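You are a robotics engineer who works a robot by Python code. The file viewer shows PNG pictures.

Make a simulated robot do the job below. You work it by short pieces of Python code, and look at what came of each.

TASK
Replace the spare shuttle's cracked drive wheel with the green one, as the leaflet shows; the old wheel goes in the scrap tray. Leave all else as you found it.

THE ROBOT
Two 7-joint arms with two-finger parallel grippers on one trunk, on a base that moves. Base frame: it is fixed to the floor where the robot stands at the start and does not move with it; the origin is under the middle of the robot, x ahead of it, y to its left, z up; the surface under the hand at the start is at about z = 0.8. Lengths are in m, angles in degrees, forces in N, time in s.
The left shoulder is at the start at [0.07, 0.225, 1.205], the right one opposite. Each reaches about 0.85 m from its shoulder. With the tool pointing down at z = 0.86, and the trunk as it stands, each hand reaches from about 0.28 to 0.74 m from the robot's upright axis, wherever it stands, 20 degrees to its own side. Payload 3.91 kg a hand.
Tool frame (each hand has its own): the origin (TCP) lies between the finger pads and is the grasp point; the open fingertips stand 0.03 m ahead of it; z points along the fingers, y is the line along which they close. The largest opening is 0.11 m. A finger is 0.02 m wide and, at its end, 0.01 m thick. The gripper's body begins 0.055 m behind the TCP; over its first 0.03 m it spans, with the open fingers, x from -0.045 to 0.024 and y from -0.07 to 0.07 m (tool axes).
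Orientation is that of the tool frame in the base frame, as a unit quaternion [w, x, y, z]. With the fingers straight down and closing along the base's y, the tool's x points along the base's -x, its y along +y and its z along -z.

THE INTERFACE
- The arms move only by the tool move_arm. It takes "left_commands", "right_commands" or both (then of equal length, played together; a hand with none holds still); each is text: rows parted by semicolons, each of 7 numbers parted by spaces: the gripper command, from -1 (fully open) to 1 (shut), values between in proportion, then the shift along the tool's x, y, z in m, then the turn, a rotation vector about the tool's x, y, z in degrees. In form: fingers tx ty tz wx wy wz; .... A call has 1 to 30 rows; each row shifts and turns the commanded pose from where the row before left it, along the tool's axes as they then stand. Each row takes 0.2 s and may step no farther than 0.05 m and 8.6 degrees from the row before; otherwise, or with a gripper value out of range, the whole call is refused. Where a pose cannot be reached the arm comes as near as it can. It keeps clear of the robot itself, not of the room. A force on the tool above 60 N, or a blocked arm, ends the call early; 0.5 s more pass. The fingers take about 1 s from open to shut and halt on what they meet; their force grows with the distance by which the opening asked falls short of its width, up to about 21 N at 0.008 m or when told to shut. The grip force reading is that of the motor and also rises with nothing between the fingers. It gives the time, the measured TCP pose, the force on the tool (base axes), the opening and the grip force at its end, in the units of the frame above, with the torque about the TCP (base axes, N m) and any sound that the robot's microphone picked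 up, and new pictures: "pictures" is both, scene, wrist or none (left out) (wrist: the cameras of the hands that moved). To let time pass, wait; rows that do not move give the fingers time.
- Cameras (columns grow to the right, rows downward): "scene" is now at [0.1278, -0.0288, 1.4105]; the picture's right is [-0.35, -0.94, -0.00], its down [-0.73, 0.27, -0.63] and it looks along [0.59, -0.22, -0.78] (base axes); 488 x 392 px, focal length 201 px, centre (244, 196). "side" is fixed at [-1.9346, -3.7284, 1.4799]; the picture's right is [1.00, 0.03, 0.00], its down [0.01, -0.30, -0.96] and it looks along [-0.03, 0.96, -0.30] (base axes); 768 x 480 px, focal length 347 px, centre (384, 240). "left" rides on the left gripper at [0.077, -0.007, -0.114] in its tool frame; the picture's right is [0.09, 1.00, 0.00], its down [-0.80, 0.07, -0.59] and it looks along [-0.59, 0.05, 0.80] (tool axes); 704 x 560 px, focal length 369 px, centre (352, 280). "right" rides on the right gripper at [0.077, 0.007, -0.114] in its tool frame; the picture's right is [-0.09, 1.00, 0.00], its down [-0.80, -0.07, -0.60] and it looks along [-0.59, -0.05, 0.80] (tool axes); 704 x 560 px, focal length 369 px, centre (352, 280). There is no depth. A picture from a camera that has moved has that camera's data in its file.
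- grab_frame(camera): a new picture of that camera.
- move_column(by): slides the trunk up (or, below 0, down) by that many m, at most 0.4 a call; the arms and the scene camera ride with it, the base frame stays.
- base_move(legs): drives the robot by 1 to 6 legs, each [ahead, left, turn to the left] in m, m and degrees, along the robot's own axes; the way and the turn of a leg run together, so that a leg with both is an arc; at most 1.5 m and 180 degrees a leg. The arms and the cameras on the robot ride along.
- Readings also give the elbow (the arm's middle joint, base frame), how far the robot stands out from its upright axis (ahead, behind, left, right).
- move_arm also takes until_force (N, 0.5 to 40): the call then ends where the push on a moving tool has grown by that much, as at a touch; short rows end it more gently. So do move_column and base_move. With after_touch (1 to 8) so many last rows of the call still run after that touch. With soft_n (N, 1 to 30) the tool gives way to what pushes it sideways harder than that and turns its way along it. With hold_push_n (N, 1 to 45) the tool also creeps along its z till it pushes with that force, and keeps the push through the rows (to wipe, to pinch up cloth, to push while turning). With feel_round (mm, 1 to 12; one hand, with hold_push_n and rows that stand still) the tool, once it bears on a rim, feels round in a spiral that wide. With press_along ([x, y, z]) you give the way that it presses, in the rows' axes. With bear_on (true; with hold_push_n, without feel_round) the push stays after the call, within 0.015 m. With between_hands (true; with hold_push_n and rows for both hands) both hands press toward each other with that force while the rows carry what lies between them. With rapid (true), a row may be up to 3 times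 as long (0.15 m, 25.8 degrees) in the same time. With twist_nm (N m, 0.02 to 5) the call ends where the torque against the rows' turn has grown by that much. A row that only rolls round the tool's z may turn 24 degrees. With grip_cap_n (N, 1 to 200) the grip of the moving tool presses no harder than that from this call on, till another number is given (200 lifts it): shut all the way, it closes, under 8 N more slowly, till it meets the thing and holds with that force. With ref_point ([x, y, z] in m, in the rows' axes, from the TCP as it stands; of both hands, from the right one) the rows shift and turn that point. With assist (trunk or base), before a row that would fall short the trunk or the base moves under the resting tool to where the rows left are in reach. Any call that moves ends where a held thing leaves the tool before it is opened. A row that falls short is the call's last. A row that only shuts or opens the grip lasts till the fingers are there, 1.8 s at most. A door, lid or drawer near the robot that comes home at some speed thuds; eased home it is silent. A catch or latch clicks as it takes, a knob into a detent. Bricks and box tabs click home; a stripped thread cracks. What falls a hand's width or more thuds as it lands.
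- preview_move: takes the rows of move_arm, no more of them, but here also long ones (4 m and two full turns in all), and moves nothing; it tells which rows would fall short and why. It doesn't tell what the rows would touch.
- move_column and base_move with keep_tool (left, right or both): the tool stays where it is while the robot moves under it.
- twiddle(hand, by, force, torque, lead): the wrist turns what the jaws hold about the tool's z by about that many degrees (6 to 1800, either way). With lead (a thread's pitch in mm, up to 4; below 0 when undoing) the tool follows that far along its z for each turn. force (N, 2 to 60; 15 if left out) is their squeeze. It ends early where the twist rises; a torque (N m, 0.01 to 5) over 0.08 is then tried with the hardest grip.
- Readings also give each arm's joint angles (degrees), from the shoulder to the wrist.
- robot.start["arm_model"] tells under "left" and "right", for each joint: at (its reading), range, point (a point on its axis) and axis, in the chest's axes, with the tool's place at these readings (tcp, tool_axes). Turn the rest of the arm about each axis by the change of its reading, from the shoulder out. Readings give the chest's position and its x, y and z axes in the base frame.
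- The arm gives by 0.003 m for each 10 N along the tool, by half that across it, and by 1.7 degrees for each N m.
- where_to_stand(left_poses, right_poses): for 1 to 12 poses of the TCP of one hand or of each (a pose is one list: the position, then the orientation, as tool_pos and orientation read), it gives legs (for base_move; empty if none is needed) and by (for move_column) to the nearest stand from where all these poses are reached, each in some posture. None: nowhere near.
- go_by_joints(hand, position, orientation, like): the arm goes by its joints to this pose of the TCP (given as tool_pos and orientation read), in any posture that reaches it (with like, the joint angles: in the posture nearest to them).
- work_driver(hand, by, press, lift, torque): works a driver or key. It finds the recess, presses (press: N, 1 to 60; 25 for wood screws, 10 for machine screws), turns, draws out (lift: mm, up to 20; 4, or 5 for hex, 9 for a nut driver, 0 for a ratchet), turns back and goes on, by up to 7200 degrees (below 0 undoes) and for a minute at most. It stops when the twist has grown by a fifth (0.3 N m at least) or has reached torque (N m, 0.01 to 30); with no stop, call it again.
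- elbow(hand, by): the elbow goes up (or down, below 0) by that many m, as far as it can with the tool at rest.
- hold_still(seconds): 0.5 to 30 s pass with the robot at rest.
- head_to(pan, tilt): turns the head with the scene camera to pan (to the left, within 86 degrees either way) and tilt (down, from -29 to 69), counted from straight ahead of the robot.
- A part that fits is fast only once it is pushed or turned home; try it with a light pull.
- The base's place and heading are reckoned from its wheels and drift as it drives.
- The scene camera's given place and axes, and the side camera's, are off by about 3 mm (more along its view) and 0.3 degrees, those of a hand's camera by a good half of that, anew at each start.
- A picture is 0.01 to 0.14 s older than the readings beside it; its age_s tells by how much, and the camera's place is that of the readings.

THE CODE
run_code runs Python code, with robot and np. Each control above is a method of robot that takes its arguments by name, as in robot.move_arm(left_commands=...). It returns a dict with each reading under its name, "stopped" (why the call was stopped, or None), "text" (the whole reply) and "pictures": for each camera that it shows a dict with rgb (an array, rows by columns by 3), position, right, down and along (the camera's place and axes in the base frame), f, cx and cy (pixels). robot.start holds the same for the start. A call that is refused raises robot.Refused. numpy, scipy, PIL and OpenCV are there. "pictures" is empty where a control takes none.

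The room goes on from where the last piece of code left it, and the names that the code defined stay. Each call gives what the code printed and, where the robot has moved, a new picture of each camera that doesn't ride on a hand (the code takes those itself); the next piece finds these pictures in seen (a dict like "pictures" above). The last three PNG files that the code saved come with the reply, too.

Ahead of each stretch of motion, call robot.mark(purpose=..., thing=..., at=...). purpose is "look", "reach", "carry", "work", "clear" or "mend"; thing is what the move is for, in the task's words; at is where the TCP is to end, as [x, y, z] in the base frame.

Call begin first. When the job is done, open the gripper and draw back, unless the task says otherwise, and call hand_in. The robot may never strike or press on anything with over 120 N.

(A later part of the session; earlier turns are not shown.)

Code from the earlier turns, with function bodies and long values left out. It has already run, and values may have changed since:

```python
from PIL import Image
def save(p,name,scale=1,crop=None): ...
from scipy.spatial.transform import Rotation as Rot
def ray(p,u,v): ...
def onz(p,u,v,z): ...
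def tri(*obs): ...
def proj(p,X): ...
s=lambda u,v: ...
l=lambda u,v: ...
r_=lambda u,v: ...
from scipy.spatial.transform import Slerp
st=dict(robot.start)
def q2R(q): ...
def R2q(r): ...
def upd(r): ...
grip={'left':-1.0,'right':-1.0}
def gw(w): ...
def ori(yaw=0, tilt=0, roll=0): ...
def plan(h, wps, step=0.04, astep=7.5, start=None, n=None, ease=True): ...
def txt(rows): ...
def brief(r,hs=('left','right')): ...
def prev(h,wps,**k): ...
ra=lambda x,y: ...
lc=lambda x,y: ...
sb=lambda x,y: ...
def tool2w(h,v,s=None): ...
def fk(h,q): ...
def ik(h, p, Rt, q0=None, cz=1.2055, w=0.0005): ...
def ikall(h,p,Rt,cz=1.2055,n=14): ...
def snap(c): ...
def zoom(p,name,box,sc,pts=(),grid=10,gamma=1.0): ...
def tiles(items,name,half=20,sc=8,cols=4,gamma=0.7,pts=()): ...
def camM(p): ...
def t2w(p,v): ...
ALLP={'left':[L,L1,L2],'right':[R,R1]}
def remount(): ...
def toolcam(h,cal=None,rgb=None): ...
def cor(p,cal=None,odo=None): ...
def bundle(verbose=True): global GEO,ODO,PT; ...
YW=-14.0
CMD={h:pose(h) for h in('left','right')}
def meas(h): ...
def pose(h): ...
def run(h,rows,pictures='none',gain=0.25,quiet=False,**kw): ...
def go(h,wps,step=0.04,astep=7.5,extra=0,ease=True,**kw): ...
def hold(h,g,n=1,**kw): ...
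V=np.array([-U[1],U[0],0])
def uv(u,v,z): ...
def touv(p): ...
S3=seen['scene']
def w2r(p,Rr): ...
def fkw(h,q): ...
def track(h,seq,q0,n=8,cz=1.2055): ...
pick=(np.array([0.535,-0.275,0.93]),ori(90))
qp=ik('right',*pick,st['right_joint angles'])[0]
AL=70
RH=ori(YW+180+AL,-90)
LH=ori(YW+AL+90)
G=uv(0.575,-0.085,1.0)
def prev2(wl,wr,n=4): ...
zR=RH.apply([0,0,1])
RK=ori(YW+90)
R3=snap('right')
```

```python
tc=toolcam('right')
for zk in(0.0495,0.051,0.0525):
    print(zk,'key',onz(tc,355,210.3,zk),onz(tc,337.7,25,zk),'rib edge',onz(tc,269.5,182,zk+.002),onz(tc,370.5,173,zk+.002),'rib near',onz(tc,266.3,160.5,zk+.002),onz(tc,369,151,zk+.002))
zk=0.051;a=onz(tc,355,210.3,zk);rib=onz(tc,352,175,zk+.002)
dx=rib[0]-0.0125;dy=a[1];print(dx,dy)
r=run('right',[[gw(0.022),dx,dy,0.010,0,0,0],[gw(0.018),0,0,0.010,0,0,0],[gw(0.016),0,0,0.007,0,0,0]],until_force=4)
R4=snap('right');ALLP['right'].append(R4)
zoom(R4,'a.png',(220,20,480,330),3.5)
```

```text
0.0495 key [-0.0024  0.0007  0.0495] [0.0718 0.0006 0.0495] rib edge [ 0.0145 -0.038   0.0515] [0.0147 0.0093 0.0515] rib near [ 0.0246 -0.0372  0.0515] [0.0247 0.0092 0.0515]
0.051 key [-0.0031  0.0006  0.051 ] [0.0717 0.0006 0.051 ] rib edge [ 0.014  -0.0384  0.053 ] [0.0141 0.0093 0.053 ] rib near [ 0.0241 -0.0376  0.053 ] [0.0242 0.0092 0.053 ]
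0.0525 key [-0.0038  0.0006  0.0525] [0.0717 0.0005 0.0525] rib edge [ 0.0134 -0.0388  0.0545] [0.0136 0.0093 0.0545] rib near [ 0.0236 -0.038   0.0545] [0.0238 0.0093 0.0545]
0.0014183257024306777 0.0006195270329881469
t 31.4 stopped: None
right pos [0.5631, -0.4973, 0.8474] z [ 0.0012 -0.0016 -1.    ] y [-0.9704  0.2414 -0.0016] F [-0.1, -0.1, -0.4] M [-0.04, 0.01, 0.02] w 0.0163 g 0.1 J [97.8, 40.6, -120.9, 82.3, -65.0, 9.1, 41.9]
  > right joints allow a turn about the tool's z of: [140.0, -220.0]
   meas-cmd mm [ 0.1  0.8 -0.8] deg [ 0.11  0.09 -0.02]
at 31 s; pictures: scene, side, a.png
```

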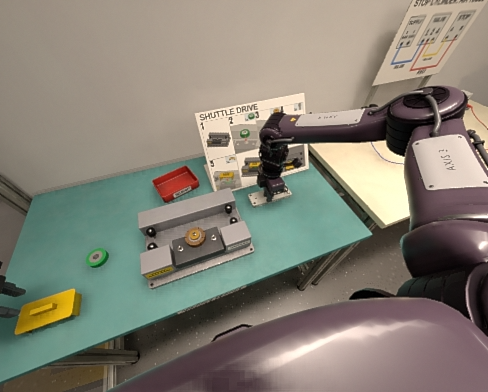

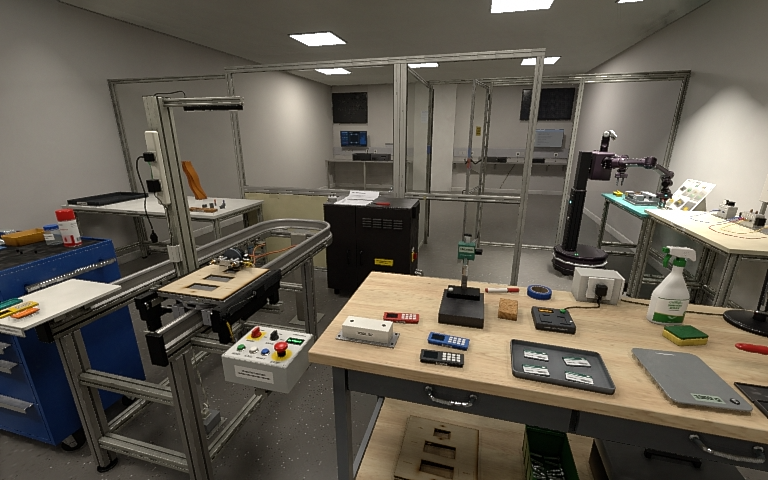

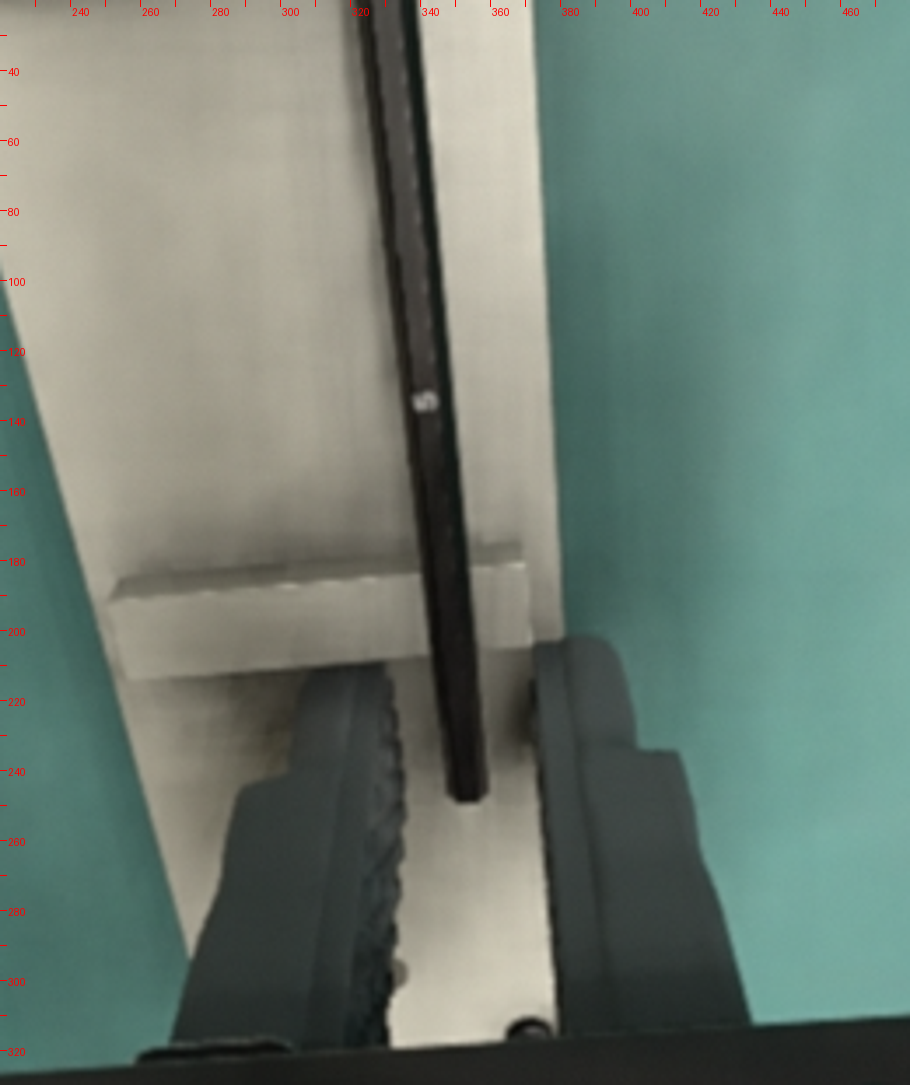

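```python
r=hold('right',1,2)
KEYGRASP=CMD['right'];R5=snap('right');ALLP['right'].append(R5)
if st['right_gripper_width']>0.001:
    robot.mark(purpose='carry',thing='hex key',at=(G-0.023*zR).tolist())
    p0,R0=CMD['right']
    r=go('right',[(p0+[0,0,0.05],R0)],step=0.025)
R6=snap('right');ALLP['right'].append(R6)
a=zoom(R5,None,(200,0,440,330),3);b=zoom(R6,None,(200,0,440,330),3)
c=Image.new('RGB',(a.width*2,a.height));c.paste(a,(0,0));c.paste(b,(a.width,0));c.save('a.png')
```

```text
t 32.4 stopped: None
right pos [0.562, -0.4983, 0.8474] z [-0.0003 -0.0028 -1.    ] y [-0.9704  0.2414 -0.0003] F [-0.3, 0.7, 0.1] M [-0.01, 0.03, 0.01] w 0.0047 g 21.0 J [97.9, 40.6, -121.0, 82.1, -65.1, 9.2, 41.7]
  > right joints allow a turn about the tool's z of: [140.0, -220.0]
   meas-cmd mm [-1.  -0.4 -0.6] deg [ 0.01  0.16 -0.02]
t 33.6 stopped: None
right pos [0.5631, -0.4971, 0.8989] z [-0.0016 -0.0012 -1.    ] y [-0.9704  0.2414  0.0012] F [-0.4, -0.6, 0.3] M [0.03, -0.02, 0.01] w 0.0047 g 20.8 J [103.3, 42.5, -118.6, 85.5, -71.2, 11.1, 42.1]
  > right joints allow a turn about the tool's z of: [130.0, -220.0]
   meas-cmd mm [0.3 0.9 1. ] deg [-0.08  0.05 -0.01]
at 34 s; pictures: scene, side, a.png
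```

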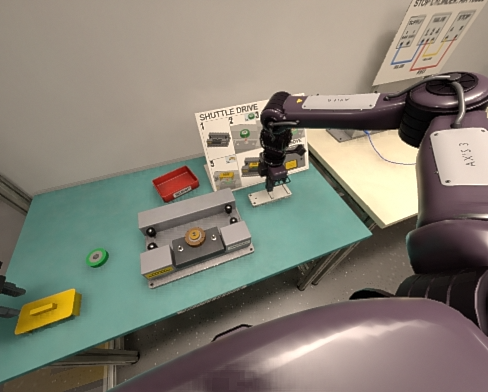

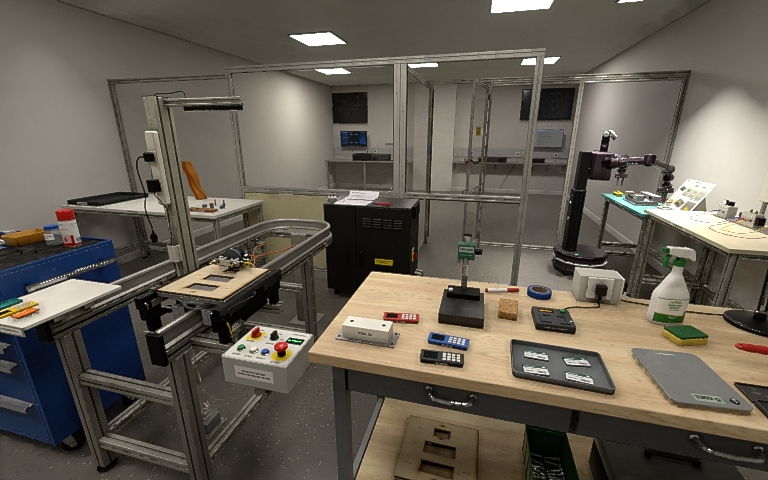

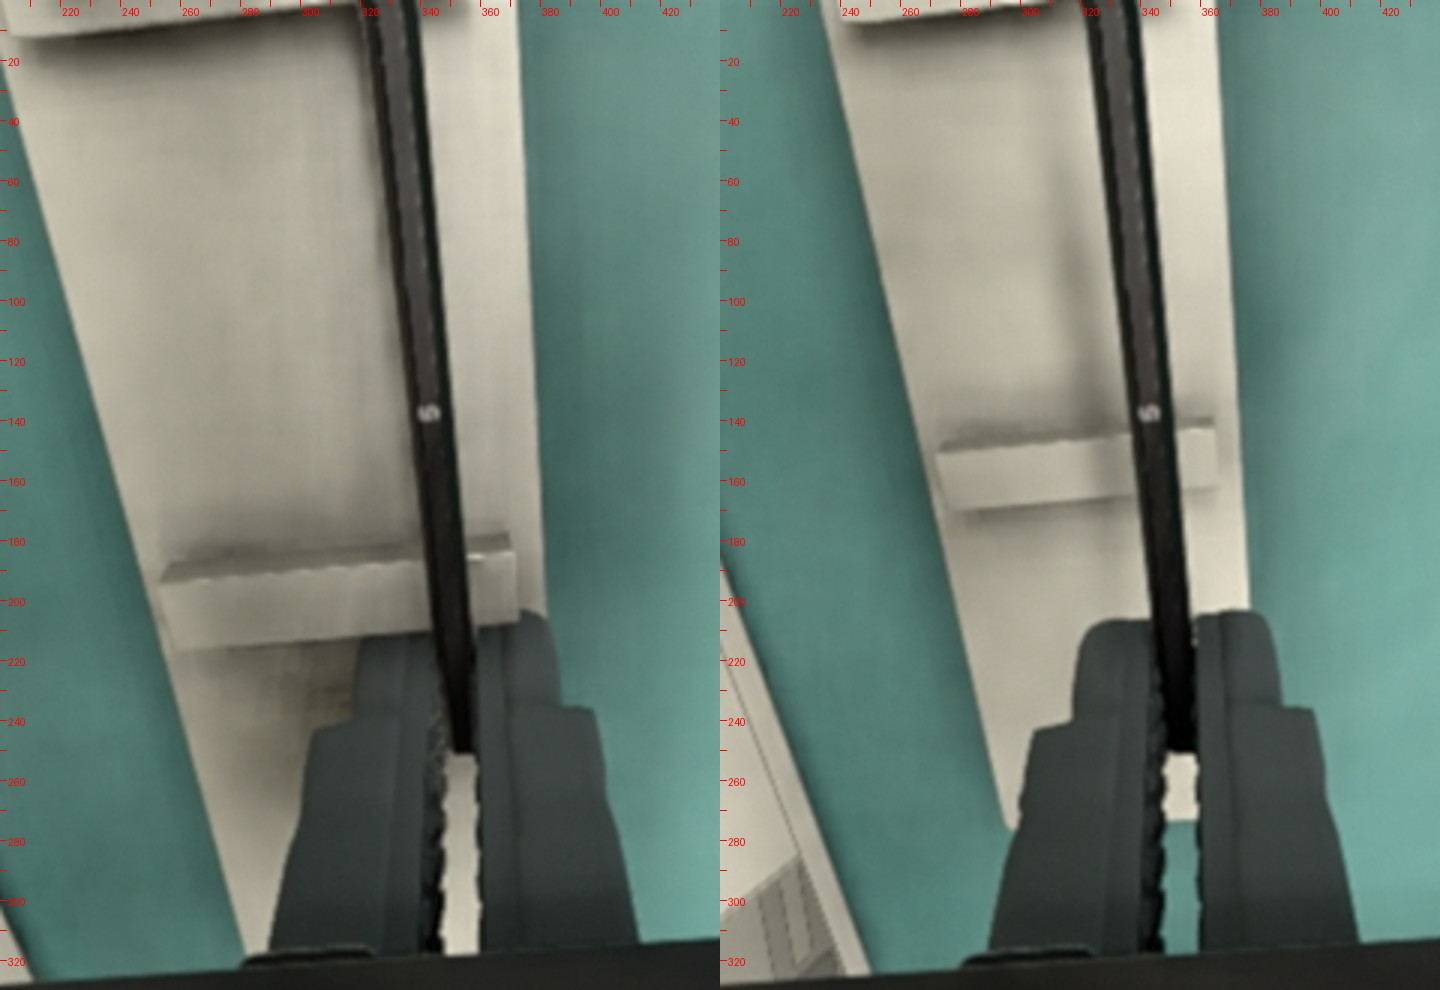

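```python
def smooth(h,wps,step=0.042,astep=7.6,n=None,rnd=0.35):
    p0,R0=CMD[h];P=[p0];RR=[R0];Gs=[grip[h]]
    for w in wps:
        P.append(np.array(w[0],float));RR.append(w[1] if len(w)>1 and w[1] is not None else RR[-1]);Gs.append(w[2] if len(w)>2 and w[2] is not None else Gs[-1])
    seg=np.array([max(np.linalg.norm(P[i+1]-P[i])/step,np.degrees((RR[i].inv()*RR[i+1]).magnitude())/astep,1e-3) for i in range(len(wps))])
    cum=np.concatenate([[0],np.cumsum(seg)]);T=cum[-1]
    sl=Slerp(cum,Rot.concatenate(RR))
    need=int(np.ceil(T))+ (2 if T>1.5 else 0)
    n=max(n or 0,need,1)
    wts=np.ones(n)
    if n>=4: wts[0]=wts[-1]=0.35;wts[1]=wts[-2]=0.8
    ss=np.cumsum(wts)/wts.sum()*T
    rows=[];p,Rr=p0,R0
    for s_ in ss:
        hw=min(1.0,s_*0.6,(T-s_)*0.6) if rnd else 0
        sm=np.clip(s_+np.linspace(-hw,hw,5),0,T)
        q=np.array([np.interp(sm,cum,np.array(P)[:,k]).mean() for k in range(3)]);Q=sl(sm).mean();g=float(np.interp(s_,cum,Gs))
        rows.append([g,*Rr.inv().apply(q-p),*np.degrees((Rr.inv()*Q).as_rotvec())]);p,Rr=q,Q
    return rows
def advance(h,ch,r,gain=0.25):
    grip[h]=ch[-1][0];p,Rr=CMD[h]
    for w in ch: p=p+Rr.apply(w[1:4]);Rr=Rr*Rot.from_rotvec(w[4:7],degrees=True)
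    pm,Rm=meas(h);dp=pm-p;dr=(Rr.inv()*Rm).as_rotvec()
    CMD[h]=(pm,Rm) if (r['stopped'] or np.linalg.norm(dp)>0.006) else (p+gain*dp,Rr*Rot.from_rotvec(gain*dr))
    print('  ',h,'meas-cmd mm',(dp*1000).round(1),'deg',np.degrees(dr).round(2))
def both(wl,wr,preview=False,**kw):
    n=max(len(smooth('left',wl)),len(smooth('right',wr)));rl,rr=smooth('left',wl,n=n),smooth('right',wr,n=n)
    if preview:
        def merge(rows,k):
            out=[]
            for i in range(0,len(rows),k):
                p=np.zeros(3);Q=Rot.identity()
                for w in rows[i:i+k]: p=p+Q.apply(w[1:4]);Q=Q*Rot.from_rotvec(w[4:7],degrees=True)
                out.append([w[0],*p,*np.degrees(Q.as_rotvec())])
            return out
        k=int(np.ceil(n/30));t=robot.preview_move(left_commands=txt(merge(rl,k)),right_commands=txt(merge(rr,k)))['text'];print(n,t);return t
    for i in range(0,n,30):
        r=upd(robot.move_arm(left_commands=txt(rl[i:i+30]),right_commands=txt(rr[i:i+30]),pictures='none',**kw))
        advance('left',rl[i:i+30],r);advance('right',rr[i:i+30],r)
        if r['stopped']: break
    brief(r);return r
def flow(h,wps,preview=False,step=0.042,**kw):
    rows=smooth(h,wps,step=step)
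    if preview:
        if len(rows)<=30: t=robot.preview_move(**{h+'_commands':txt(rows)})['text'];print(len(rows),t);return t
        print(len(rows));prev(h,wps);return
    return run(h,rows,**kw)
G=uv(0.575,-0.085,0.99)
RHP=G-0.0235*zR
wr=[(uv(0.65,-0.33,0.97),RK*Rot.from_rotvec((RK.inv()*RH).as_rotvec()*0.2)),(RHP-0.05*zR+[0,0,0.005],RK*Rot.from_rotvec((RK.inv()*RH).as_rotvec()*0.9)),(RHP,RH)]
wl=[(uv(0.53,0.22,1.05),ori(YW-125),gw(0.04)),(G+0.05*V+[0,0,0.145],ori(YW-185)),(G+[0,0,0.14],LH)]
t=both(wl,wr,preview=True)
for t_ in np.linspace(0,1,6):
    Q=RK*Rot.from_rotvec((RK.inv()*RH).as_rotvec()*t_);print(touv(Q.apply([0,0,1])),touv(Q.apply([0.077,0,-0.114])),touv(Q.apply([0.087,0,0.02])))
```

```text
24 every row is in reach
[ 0.  0. -1.] [ 0.    -0.077  0.114] [ 0.    -0.087 -0.02 ]
[ 0.3981  0.0126 -0.9172] [-0.0169 -0.0721  0.116 ] [ 0.0401 -0.0795 -0.0055]
[ 0.6948  0.1816 -0.6959] [-0.0337 -0.0743  0.1108] [ 0.0653 -0.0569  0.0216]
[ 0.7932  0.4519 -0.4082] [-0.0449 -0.083   0.1001] [ 0.0673 -0.0265  0.0524]
[ 0.6612  0.7354 -0.148 ] [-0.0469 -0.0952  0.0875] [0.0454 0.0018 0.0768]
[0.342  0.9397 0.    ] [-0.039  -0.1071  0.077 ] [0.0068 0.0188 0.087 ]
at 34 s; pictures: scene, side
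```

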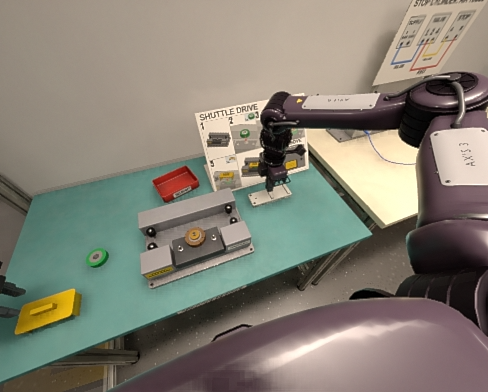

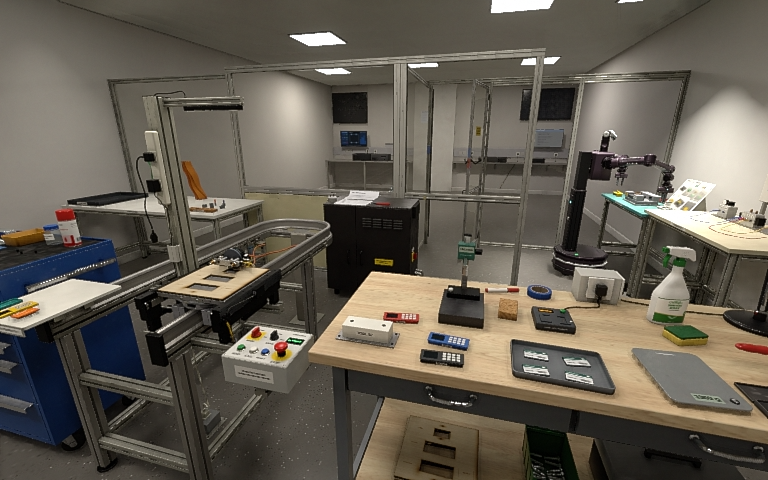

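```python
robot.mark(purpose='carry',thing='hex key',at=RHP.tolist())
r=both(wl,wr)
L8=snap('left');R7=snap('right');ALLP['left'].append(L8);ALLP['right'].append(R7)
save(L8,'a.png',2);save(R7,'b.png',2)
```

```text
left meas-cmd mm [ 1.5 -0.4  1.4] deg [-0.22  0.07 -0.17]
   right meas-cmd mm [ 0.2 -1.8  1.1] deg [-0.01 -0.07  0.04]
t 39.5 stopped: None
left pos [0.5389, -0.222, 1.1314] z [-0.0012 -0.0038 -1.    ] y [-0.5567 -0.8307  0.0038] F [-0.2, 0.0, 0.4] M [-0.02, 0.03, 0.02] w 0.0392 g 0.1 J [139.9, 6.8, -116.0, 93.6, -67.7, 48.0, -24.6]
right pos [0.5244, -0.2429, 0.9911] z [ 0.5593  0.829  -0.0012] y [ 0.829  -0.5593 -0.0007] F [0.3, -0.7, -1.2] M [0.01, 0.01, -0.01] w 0.0047 g 21.1 J [76.8, 62.4, -120.2, 119.3, 27.1, 17.7, -116.2]
  > left joints allow a turn about the tool's z of: [180.0, -200.0]
  > right joints allow a turn about the tool's z of: [290.0, -60.0]
at 40 s; pictures: scene, side, a.png, b.png
```

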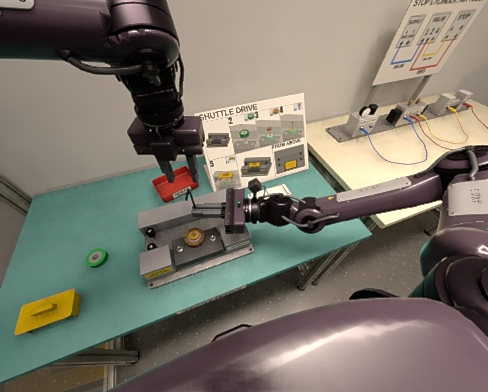

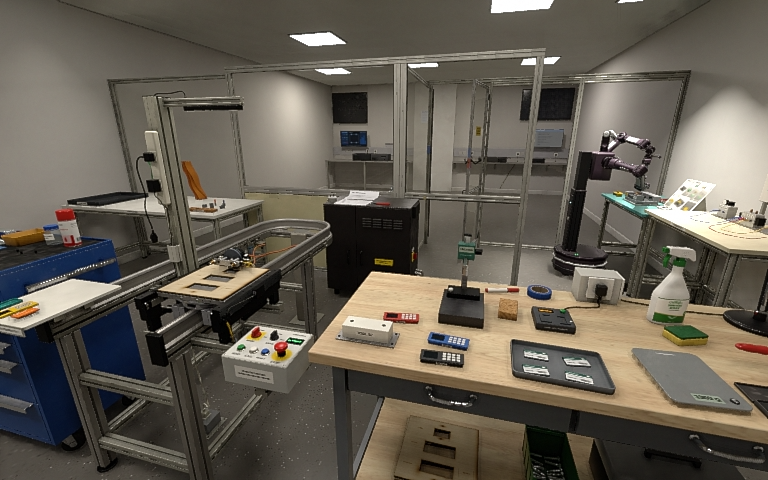

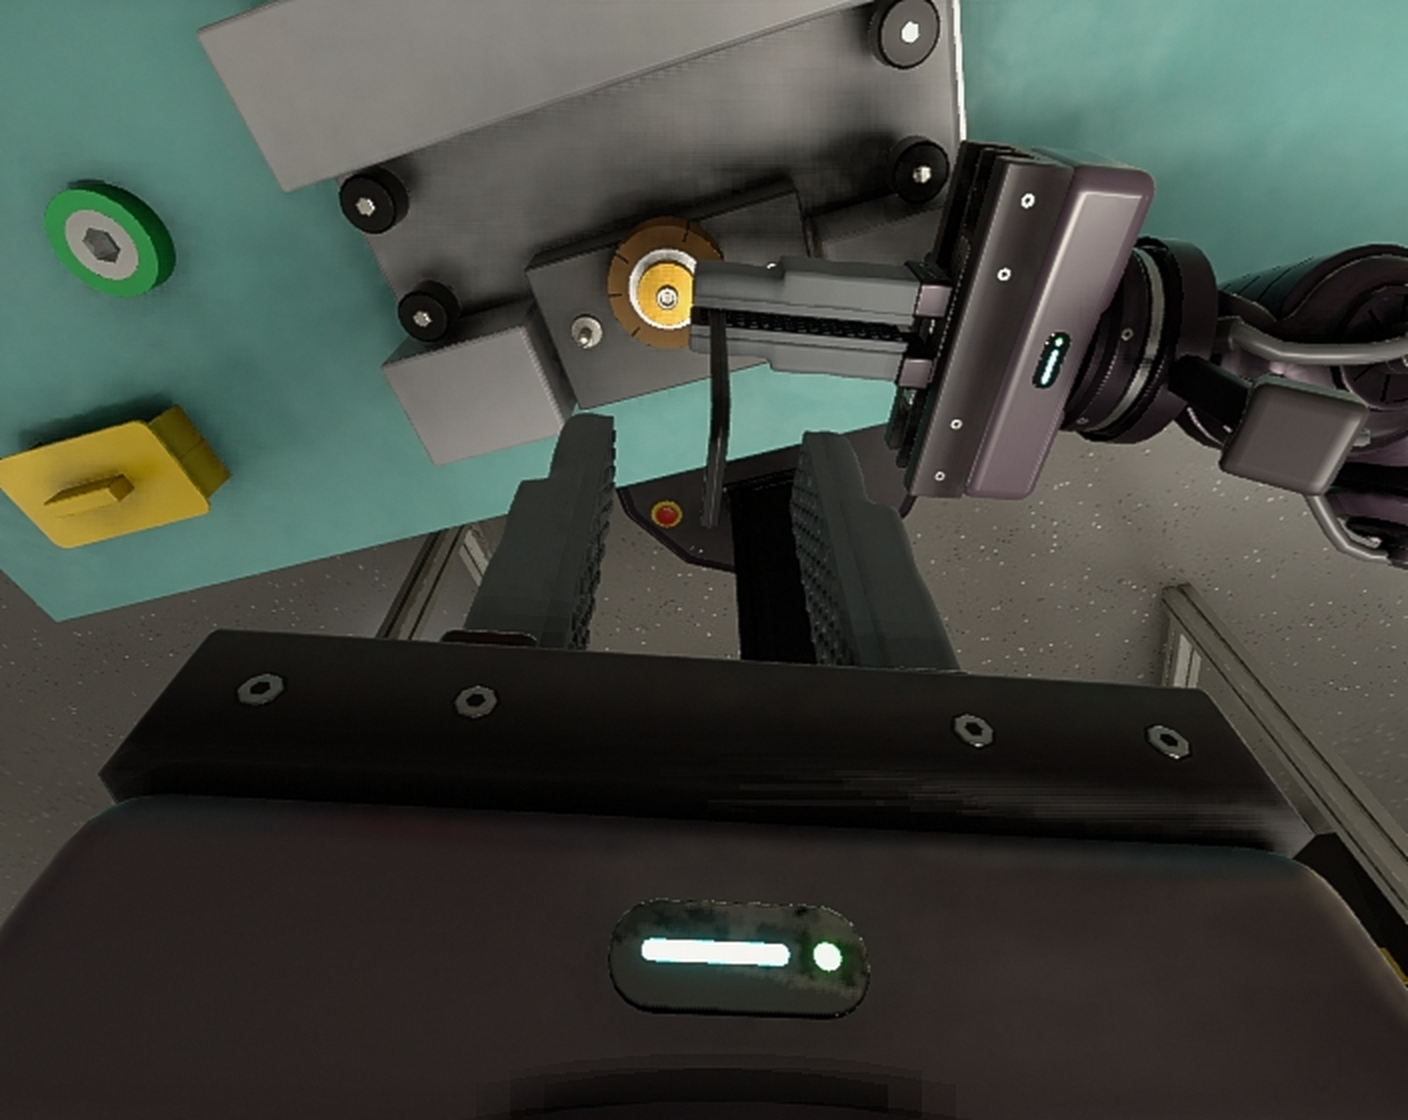

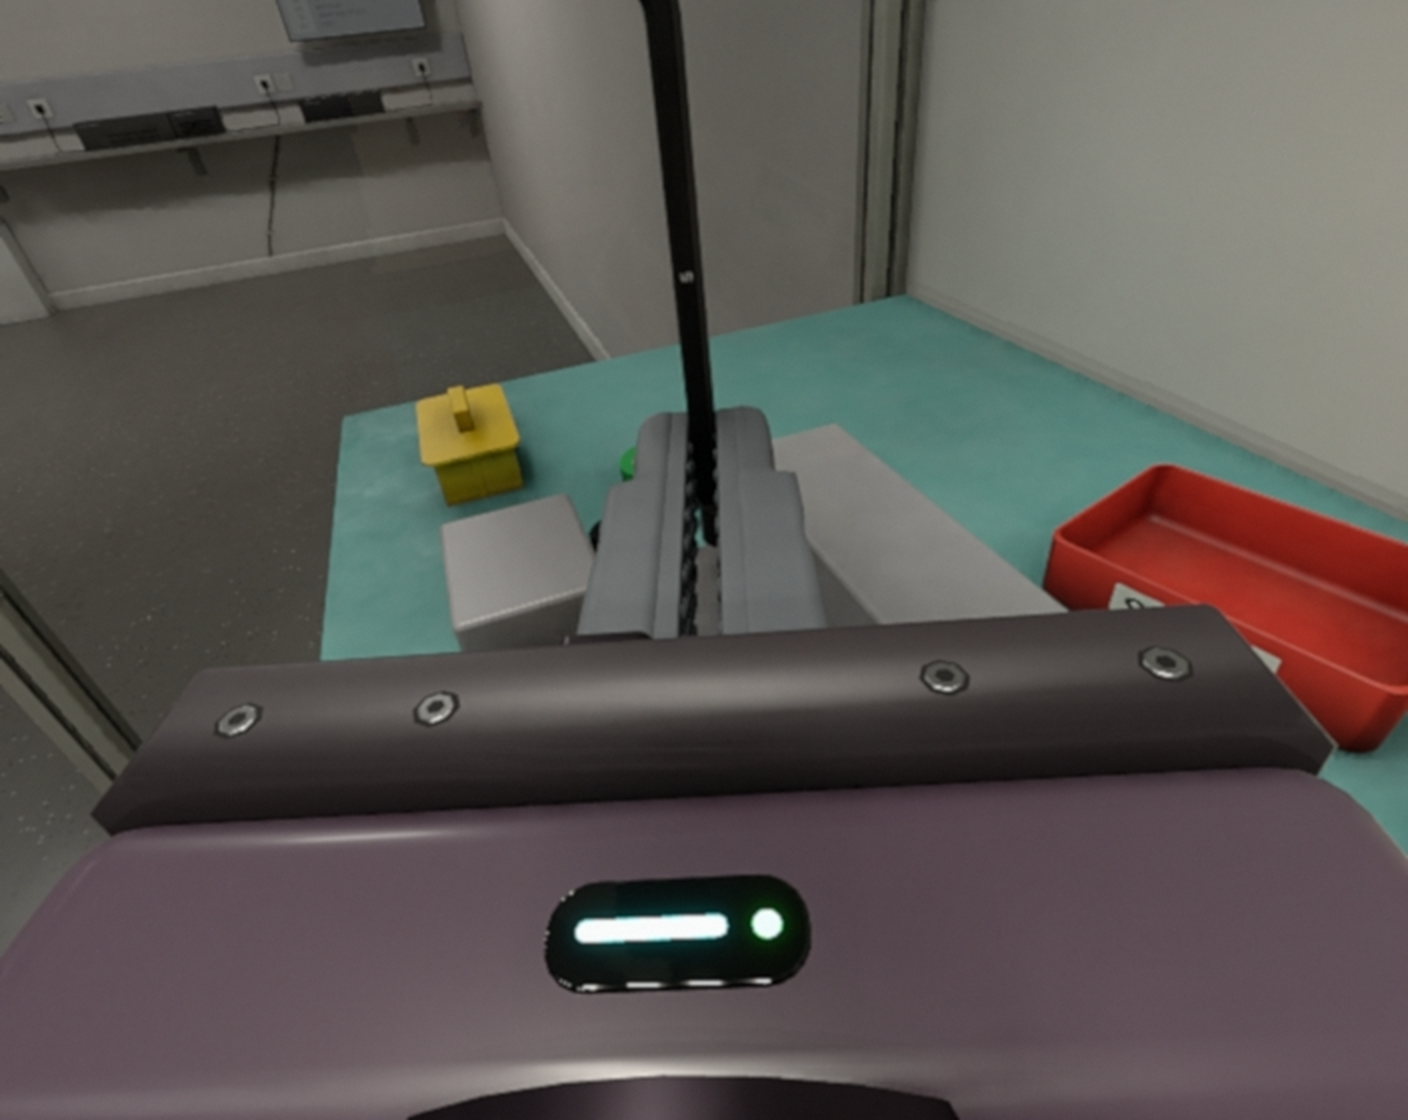

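```python
robot.mark(purpose='reach',thing='hex key',at=(G+[0,0,0.069]).tolist())
r=flow('left',[(G+[0,0,0.069],LH,gw(0.02))],step=0.025)
L9=snap('left');R8=snap('right');ALLP['left'].append(L9);ALLP['right'].append(R8)
zoom(L9,'a.png',(270,130,440,340),5,gamma=0.6);zoom(R8,'b.png',(250,0,450,260),4,gamma=0.6)
zoom(L8,'c.png',(280,95,400,280),6,gamma=0.8)
```

```text
t 41.7 stopped: None
left pos [0.5389, -0.222, 1.0607] z [ 0.0044  0.0007 -1.    ] y [-0.5567 -0.8307 -0.0031] F [0.5, 0.0, 0.7] M [-0.03, 0.01, 0.02] w 0.0204 g 0.1 J [131.9, 7.6, -116.8, 98.3, -63.4, 37.8, -19.8]
  > left joints allow a turn about the tool's z of: [180.0, -200.0]
   meas-cmd mm [ 1.5 -0.4  1.7] deg [ 0.18  0.19 -0.17]
at 42 s; pictures: scene, side, a.png, b.png, c.png
```

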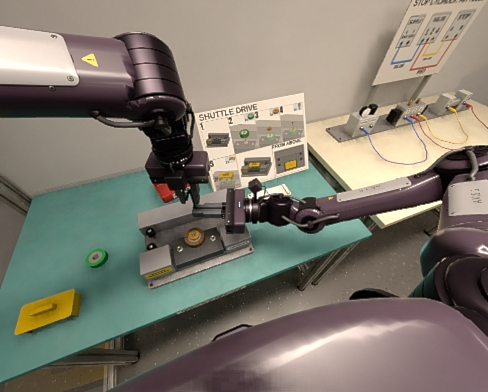

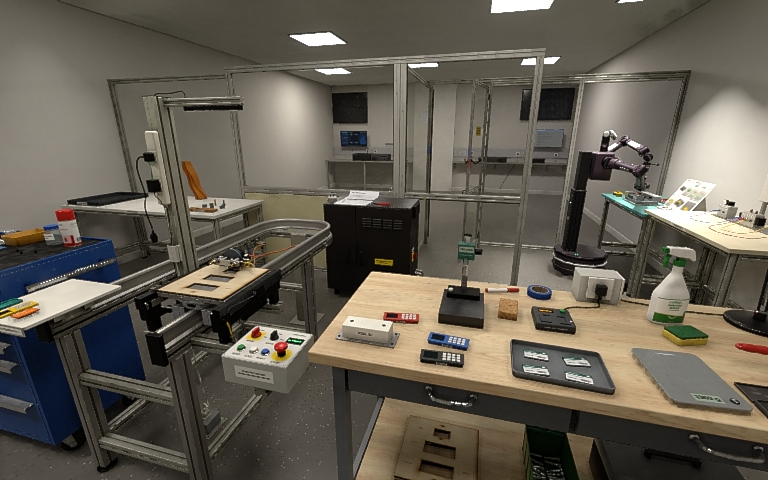

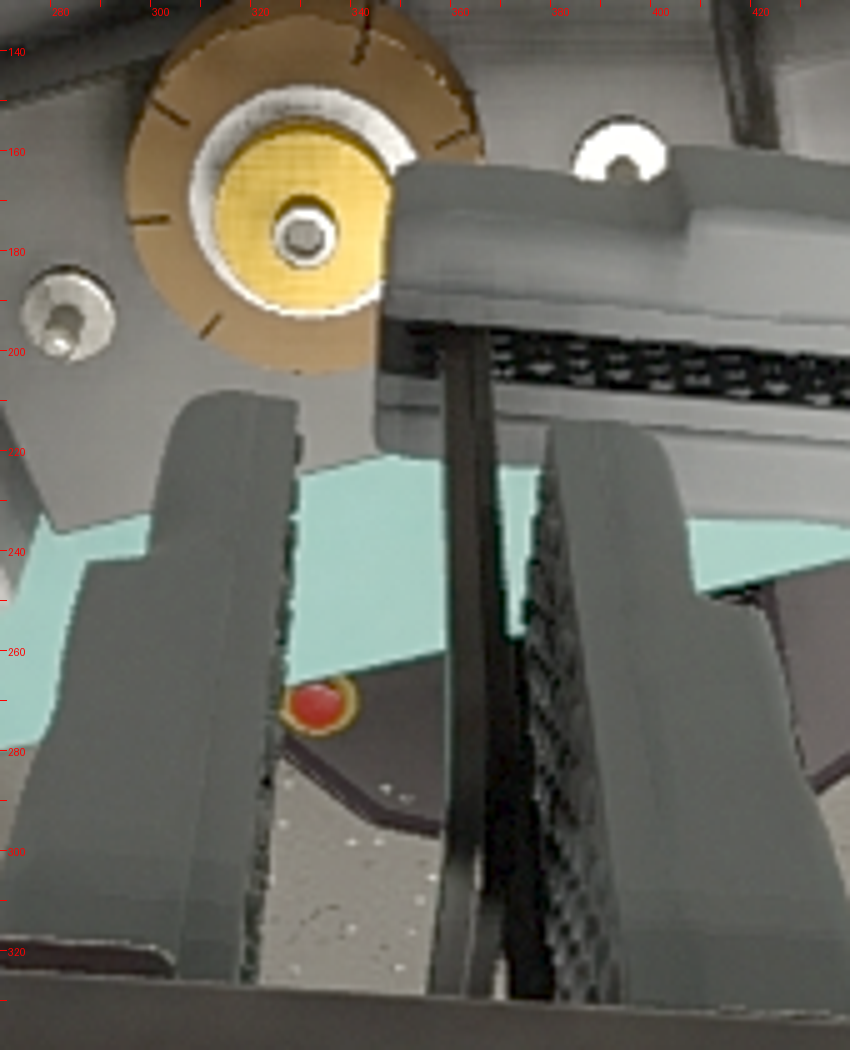

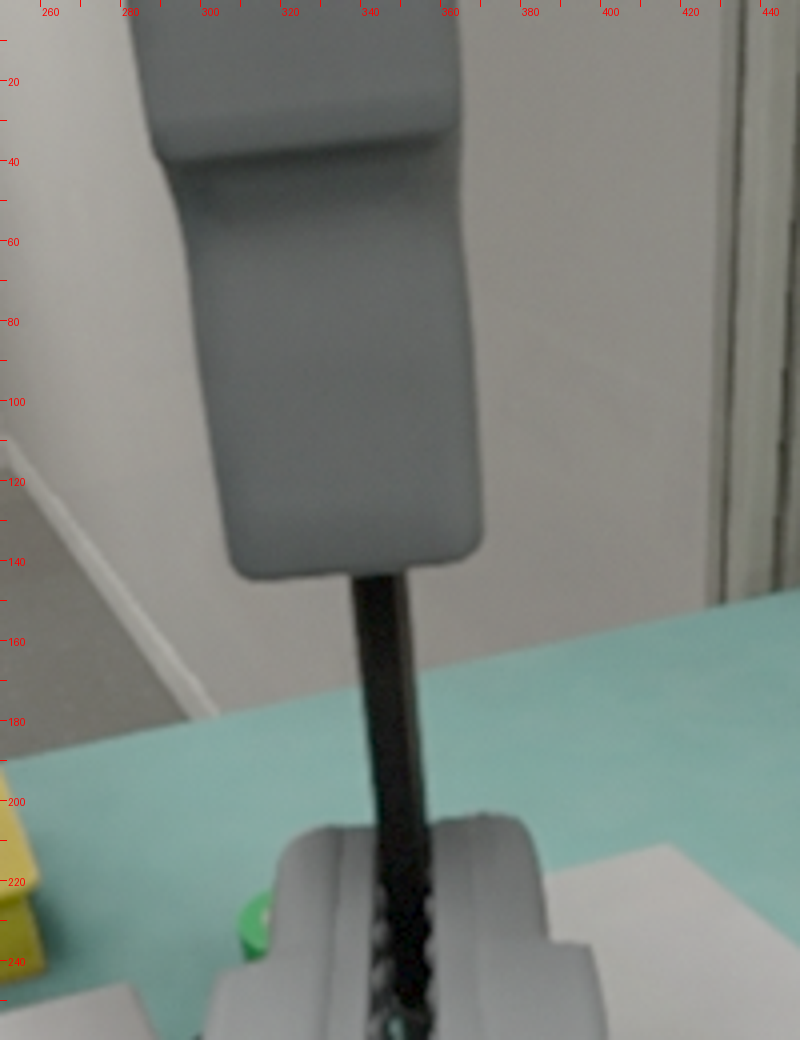

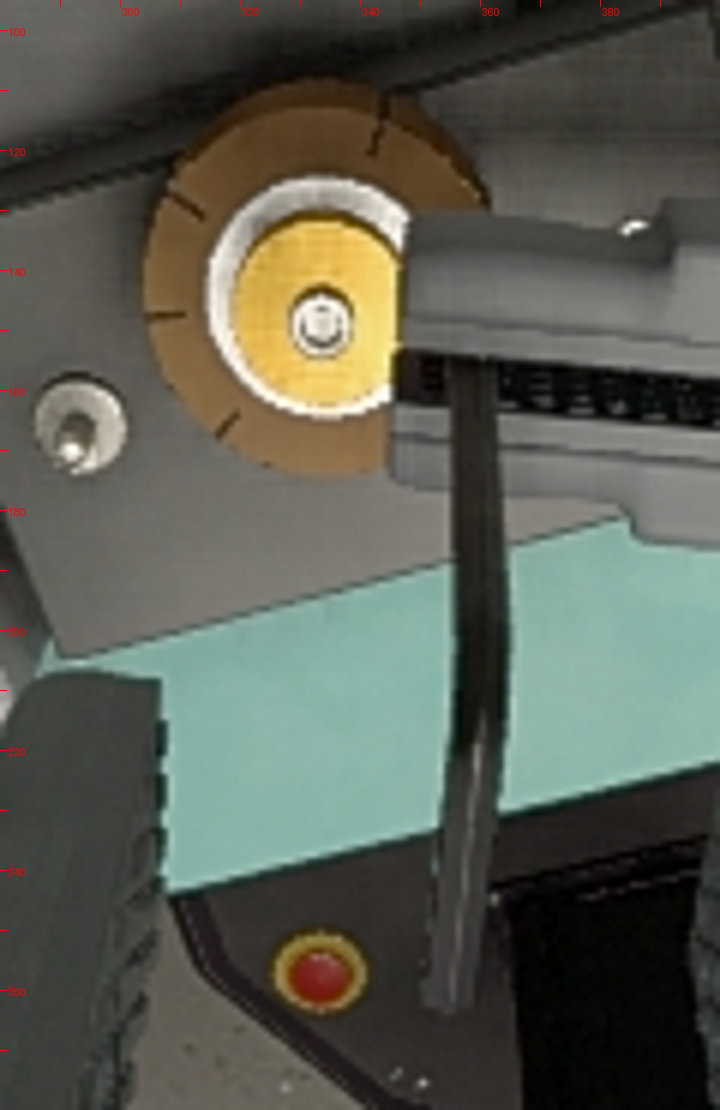

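```python
def onpl(p,u,v,ax,val):
    o,d=ray(p,u,v);return o+d*(val-o[ax])/d[ax]
tl,tr=toolcam('left'),toolcam('right')
def edges(p,v,u0,u1,dark=True):
    # sub-pixel middle and width of a dark bar on a row
    a=np.asarray(p['rgb'],float)[int(v)-1:int(v)+2,u0:u1].mean((0,2));g=np.diff(a)
    def pk(g):
        i=int(np.argmax(g));lo=max(i-2,0);w=np.clip(g[lo:i+3],0,None);return (w*np.arange(lo,lo+len(w))).sum()/w.sum()+1+u0
    return (pk(-g),pk(g)) if dark else (pk(g),pk(-g))
for v in(226,235,245,254):
    e=edges(L9,v,352,375);print('L',v,np.round(e,1),onpl(tl,np.mean(e),v+.5,0,0))
for v in(172,190,200):
    e=edges(L8,v,350,372);print('L8',v,np.round(e,1),onpl(tl,np.mean(e),v+.5,0,0))
for v in(150,160,190,200):
    e=edges(R8,v,330,365);print('R key',v,np.round(e,1),onz(tr,np.mean(e),v+.5,0.0235),onz(tr,e[1],v,0.0235)[1]-onz(tr,e[0],v,0.0235)[1])
for v in(5,20,70,90,110,125):
    e=edges(R8,v,270,385);a,b=onz(tr,e[0],v+.5,0.008),onz(tr,e[1],v+.5,0.008);print('R finger',v,np.round(e,1),(a+b)/2,b[1]-a[1])
for v in(20,60,100,160,190):
    e=edges(R7,v,310,365);print('R7 key',v,np.round(e,1),onz(tr,np.mean(e),v+.5,0.0235))
```

```text
L 226 [358.6 369.7] [0.     0.0053 0.0356]
L 235 [358.9 370.6] [0.     0.0053 0.0274]
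L 245 [359.3 371.3] [0.     0.0053 0.0189]
L 254 [359.3 371.7] [0.     0.0051 0.0119]
L8 172 [355.3 363.3] [0.     0.0043 0.1039]
L8 190 [355.5 364.7] [0.     0.0043 0.0766]
L8 200 [355.7 365.2] [0.     0.0042 0.0636]
R key 150 [337.9 352.5] [0.0344 0.     0.0235] 0.005363944815163367
R key 160 [339.  353.3] [0.0307 0.     0.0235] 0.005353100118247782
R key 190 [342.4 355.8] [0.0188 0.     0.0235] 0.0052628660608877945
R key 200 [343.5 356.6] [0.0145 0.     0.0235] 0.005232323761378323
R finger 5 [282.  364.7] [ 0.0775 -0.0012  0.008 ] 0.02192088366808728
R finger 20 [284.5 365.8] [ 0.0742 -0.0011  0.008 ] 0.02197314110976862
R finger 70 [297.  367.1] [ 0.0623 -0.0007  0.008 ] 0.02027292769748193
R finger 90 [299.1 368.8] [ 0.057  -0.0008  0.008 ] 0.020764818502641273
R finger 110 [302.2 370. ] [ 0.0514 -0.0008  0.008 ] 0.020800971091664757
R finger 125 [304.6 370.9] [ 0.047  -0.0008  0.008 ] 0.02077565524773626
R7 key 20 [323.8 341.8] [0.0738 0.0002 0.0235]
R7 key 60 [328.2 344.9] [0.0632 0.0002 0.0235]
R7 key 100 [332.5 348.4] [0.0513 0.0001 0.0235]
R7 key 160 [339.  353.3] [0.0307 0.     0.0235]
R7 key 190 [342.4 355.8] [0.0188 0.     0.0235]
at 42 s; pictures: none, as the robot has not moved
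```

```python
r=run('left',[[gw(0.018),0.0008,0.0052,0,0,0,0],[gw(0.012),0,0,0,0,0,0],[1,0,0,0,0,0,0],[1,0,0,0,0,0,0]])
brief(r,('right',))
HO_L=CMD['left'];HO_R=CMD['right']
L10=snap('left');R9=snap('right');ALLP['left'].append(L10);ALLP['right'].append(R9)
zoom(L10,'a.png',(270,130,440,340),5,gamma=0.6)
for v in(150,160,190,200):
    e=edges(R9,v,330,365);print('R key',v,np.round(e,1),onz(tr,np.mean(e),v+.5,0.0215))
for v in(70,90,110,125):
    e=edges(R9,v,270,385);a,b=onz(tr,e[0],v+.5,0.008),onz(tr,e[1],v+.5,0.008);print('R finger',v,np.round(e,1),(a+b)/2,b[1]-a[1])
```

```text
t 43.0 stopped: None
left pos [0.5378, -0.2271, 1.0619] z [-0.0031 -0.0032 -1.    ] y [-0.5587 -0.8293  0.0044] F [-0.2, 0.1, -0.1] M [0.06, 0.0, 0.01] w 0.0047 g 20.8 J [131.6, 6.8, -116.6, 97.3, -63.5, 38.2, -19.7]
  > left joints allow a turn about the tool's z of: [180.0, -200.0]
   meas-cmd mm [ 2.3 -0.7  2.5] deg [-0.3  -0.09  0.01]
t 43.0 stopped: None
right pos [0.5238, -0.2428, 0.9896] z [ 0.5603  0.8283 -0.0006] y [ 0.8283 -0.5603 -0.0019] F [0.4, -0.1, 0.3] M [-0.01, 0.03, 0.0] w 0.0047 g 20.9 J [76.8, 62.5, -120.2, 119.2, 27.1, 17.8, -116.2]
  > left joints allow a turn about the tool's z of: [180.0, -200.0]
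R key 150 [338.  352.6] [0.035  0.0002 0.0215]
R key 160 [339.1 353.4] [0.0313 0.0002 0.0215]
R key 190 [342.5 355.9] [0.0196 0.0002 0.0215]
R key 200 [343.5 356.7] [0.0154 0.0001 0.0215]
R finger 70 [304.5 373.1] [0.0621 0.0012 0.008 ] 0.019826908360855173
R finger 90 [306.3 374.6] [0.0568 0.0012 0.008 ] 0.02034775547114156
R finger 110 [309.3 375.6] [0.0513 0.0012 0.008 ] 0.02032107687527155
R finger 125 [311.4 376.1] [0.0469 0.0011 0.008 ] 0.020306878501106546
at 43 s; pictures: scene, side, a.png
```

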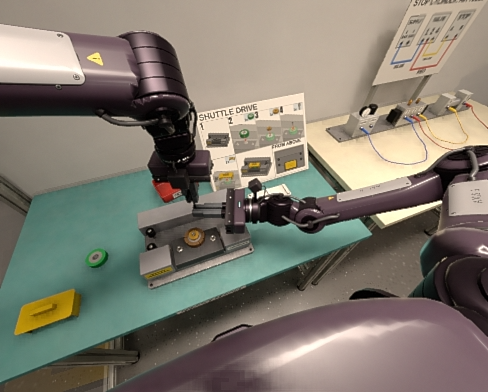

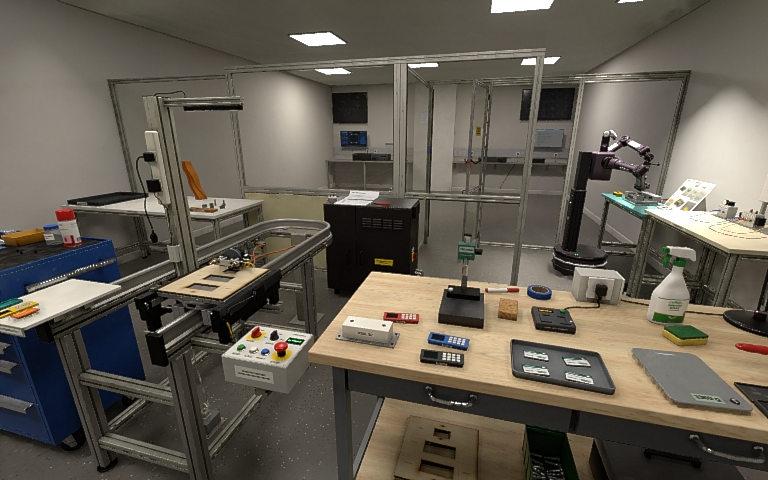

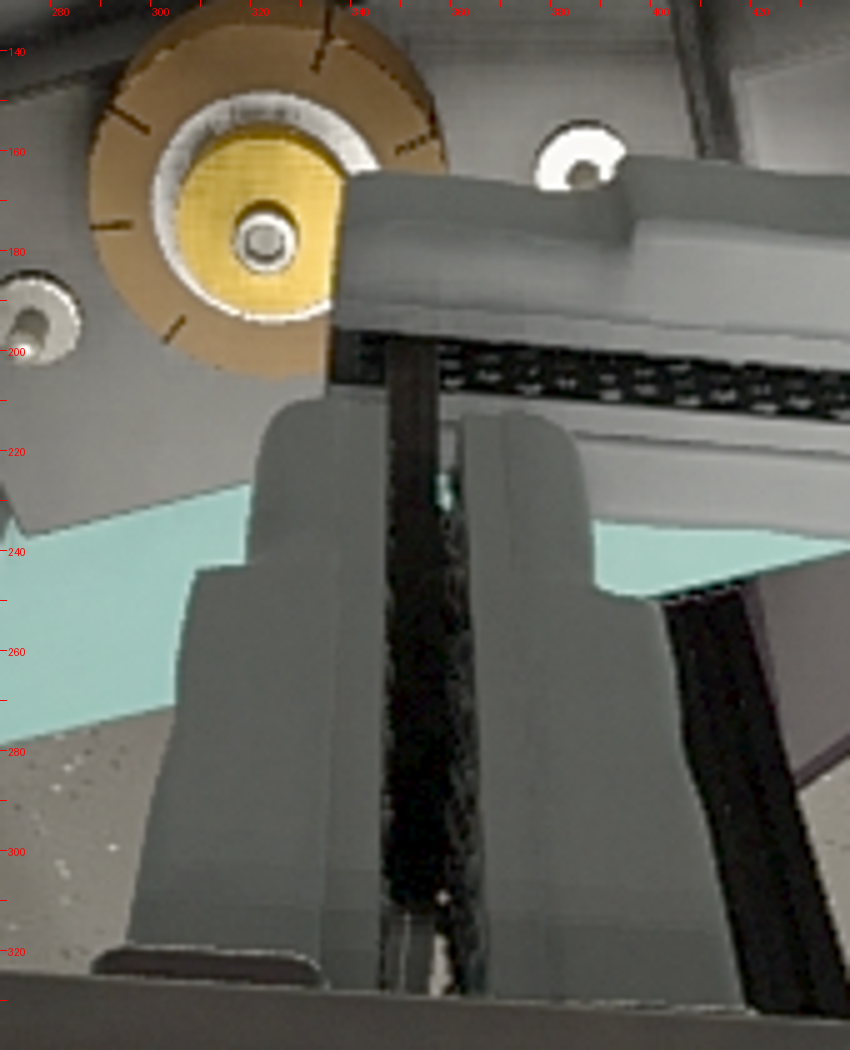

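```python
SC=tri((cor(L8),333.6,149.0),(cor(L9),330.6,177.2),(cor(L10),323,178.3),(S3,194.3,233.8));print(SC,touv(SC[0]))
RW=ori(YW+180+AL,-75);SCR=SC[0]
pw=np.array([SCR[0],SCR[1],0.965])-0.16*zR
robot.mark(purpose='clear',thing='hex key',at=pw.tolist())
r=hold('right',gw(0.03),1)
p0,R0=CMD['right']
r=flow('right',[(p0-0.05*zR,RH,gw(0.05)),(pw,RW,gw(0.06))])
L11=snap('left');R10=snap('right');ALLP['left'].append(L11);ALLP['right'].append(R10)
zoom(L11,'a.png',(270,120,420,250),7,gamma=0.8);save(R10,'b.png',2)
```

```text
(array([ 0.5277, -0.1979,  0.911 ]), [0.0007128559446547456, 0.0009156169696914344, 0.0006032246990525985, 0.0016885714151412125]) [ 0.5599 -0.0644  0.911 ]
t 44.0 stopped: None
right pos [0.5246, -0.2421, 0.9906] z [0.5609 0.8279 0.0007] y [ 0.8279 -0.5609 -0.0012] F [0.0, 0.2, 0.4] M [0.0, -0.04, 0.01] w 0.0297 g 0.0 J [76.7, 62.4, -120.2, 119.3, 27.1, 17.7, -116.2]
  > right joints allow a turn about the tool's z of: [290.0, -60.0]
   meas-cmd mm [ 0.3 -0.6  0.3] deg [-0.12  0.06  0.06]
t 46.1 stopped: None
right pos [0.4364, -0.3304, 0.9649] z [ 0.5366  0.8039 -0.2564] y [ 0.831  -0.5563 -0.0051] F [-0.1, -0.1, -0.5] M [-0.03, -0.01, -0.05] w 0.0622 g 0.0 J [83.8, 90.8, -122.1, 130.2, -0.4, 26.1, -126.1]
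  > right joints allow a turn about the tool's z of: [290.0, -40.0]
   meas-cmd mm [-1.8  0.2 -0.1] deg [0.27 0.14 0.23]
at 46 s; pictures: scene, side, a.png, b.png
```

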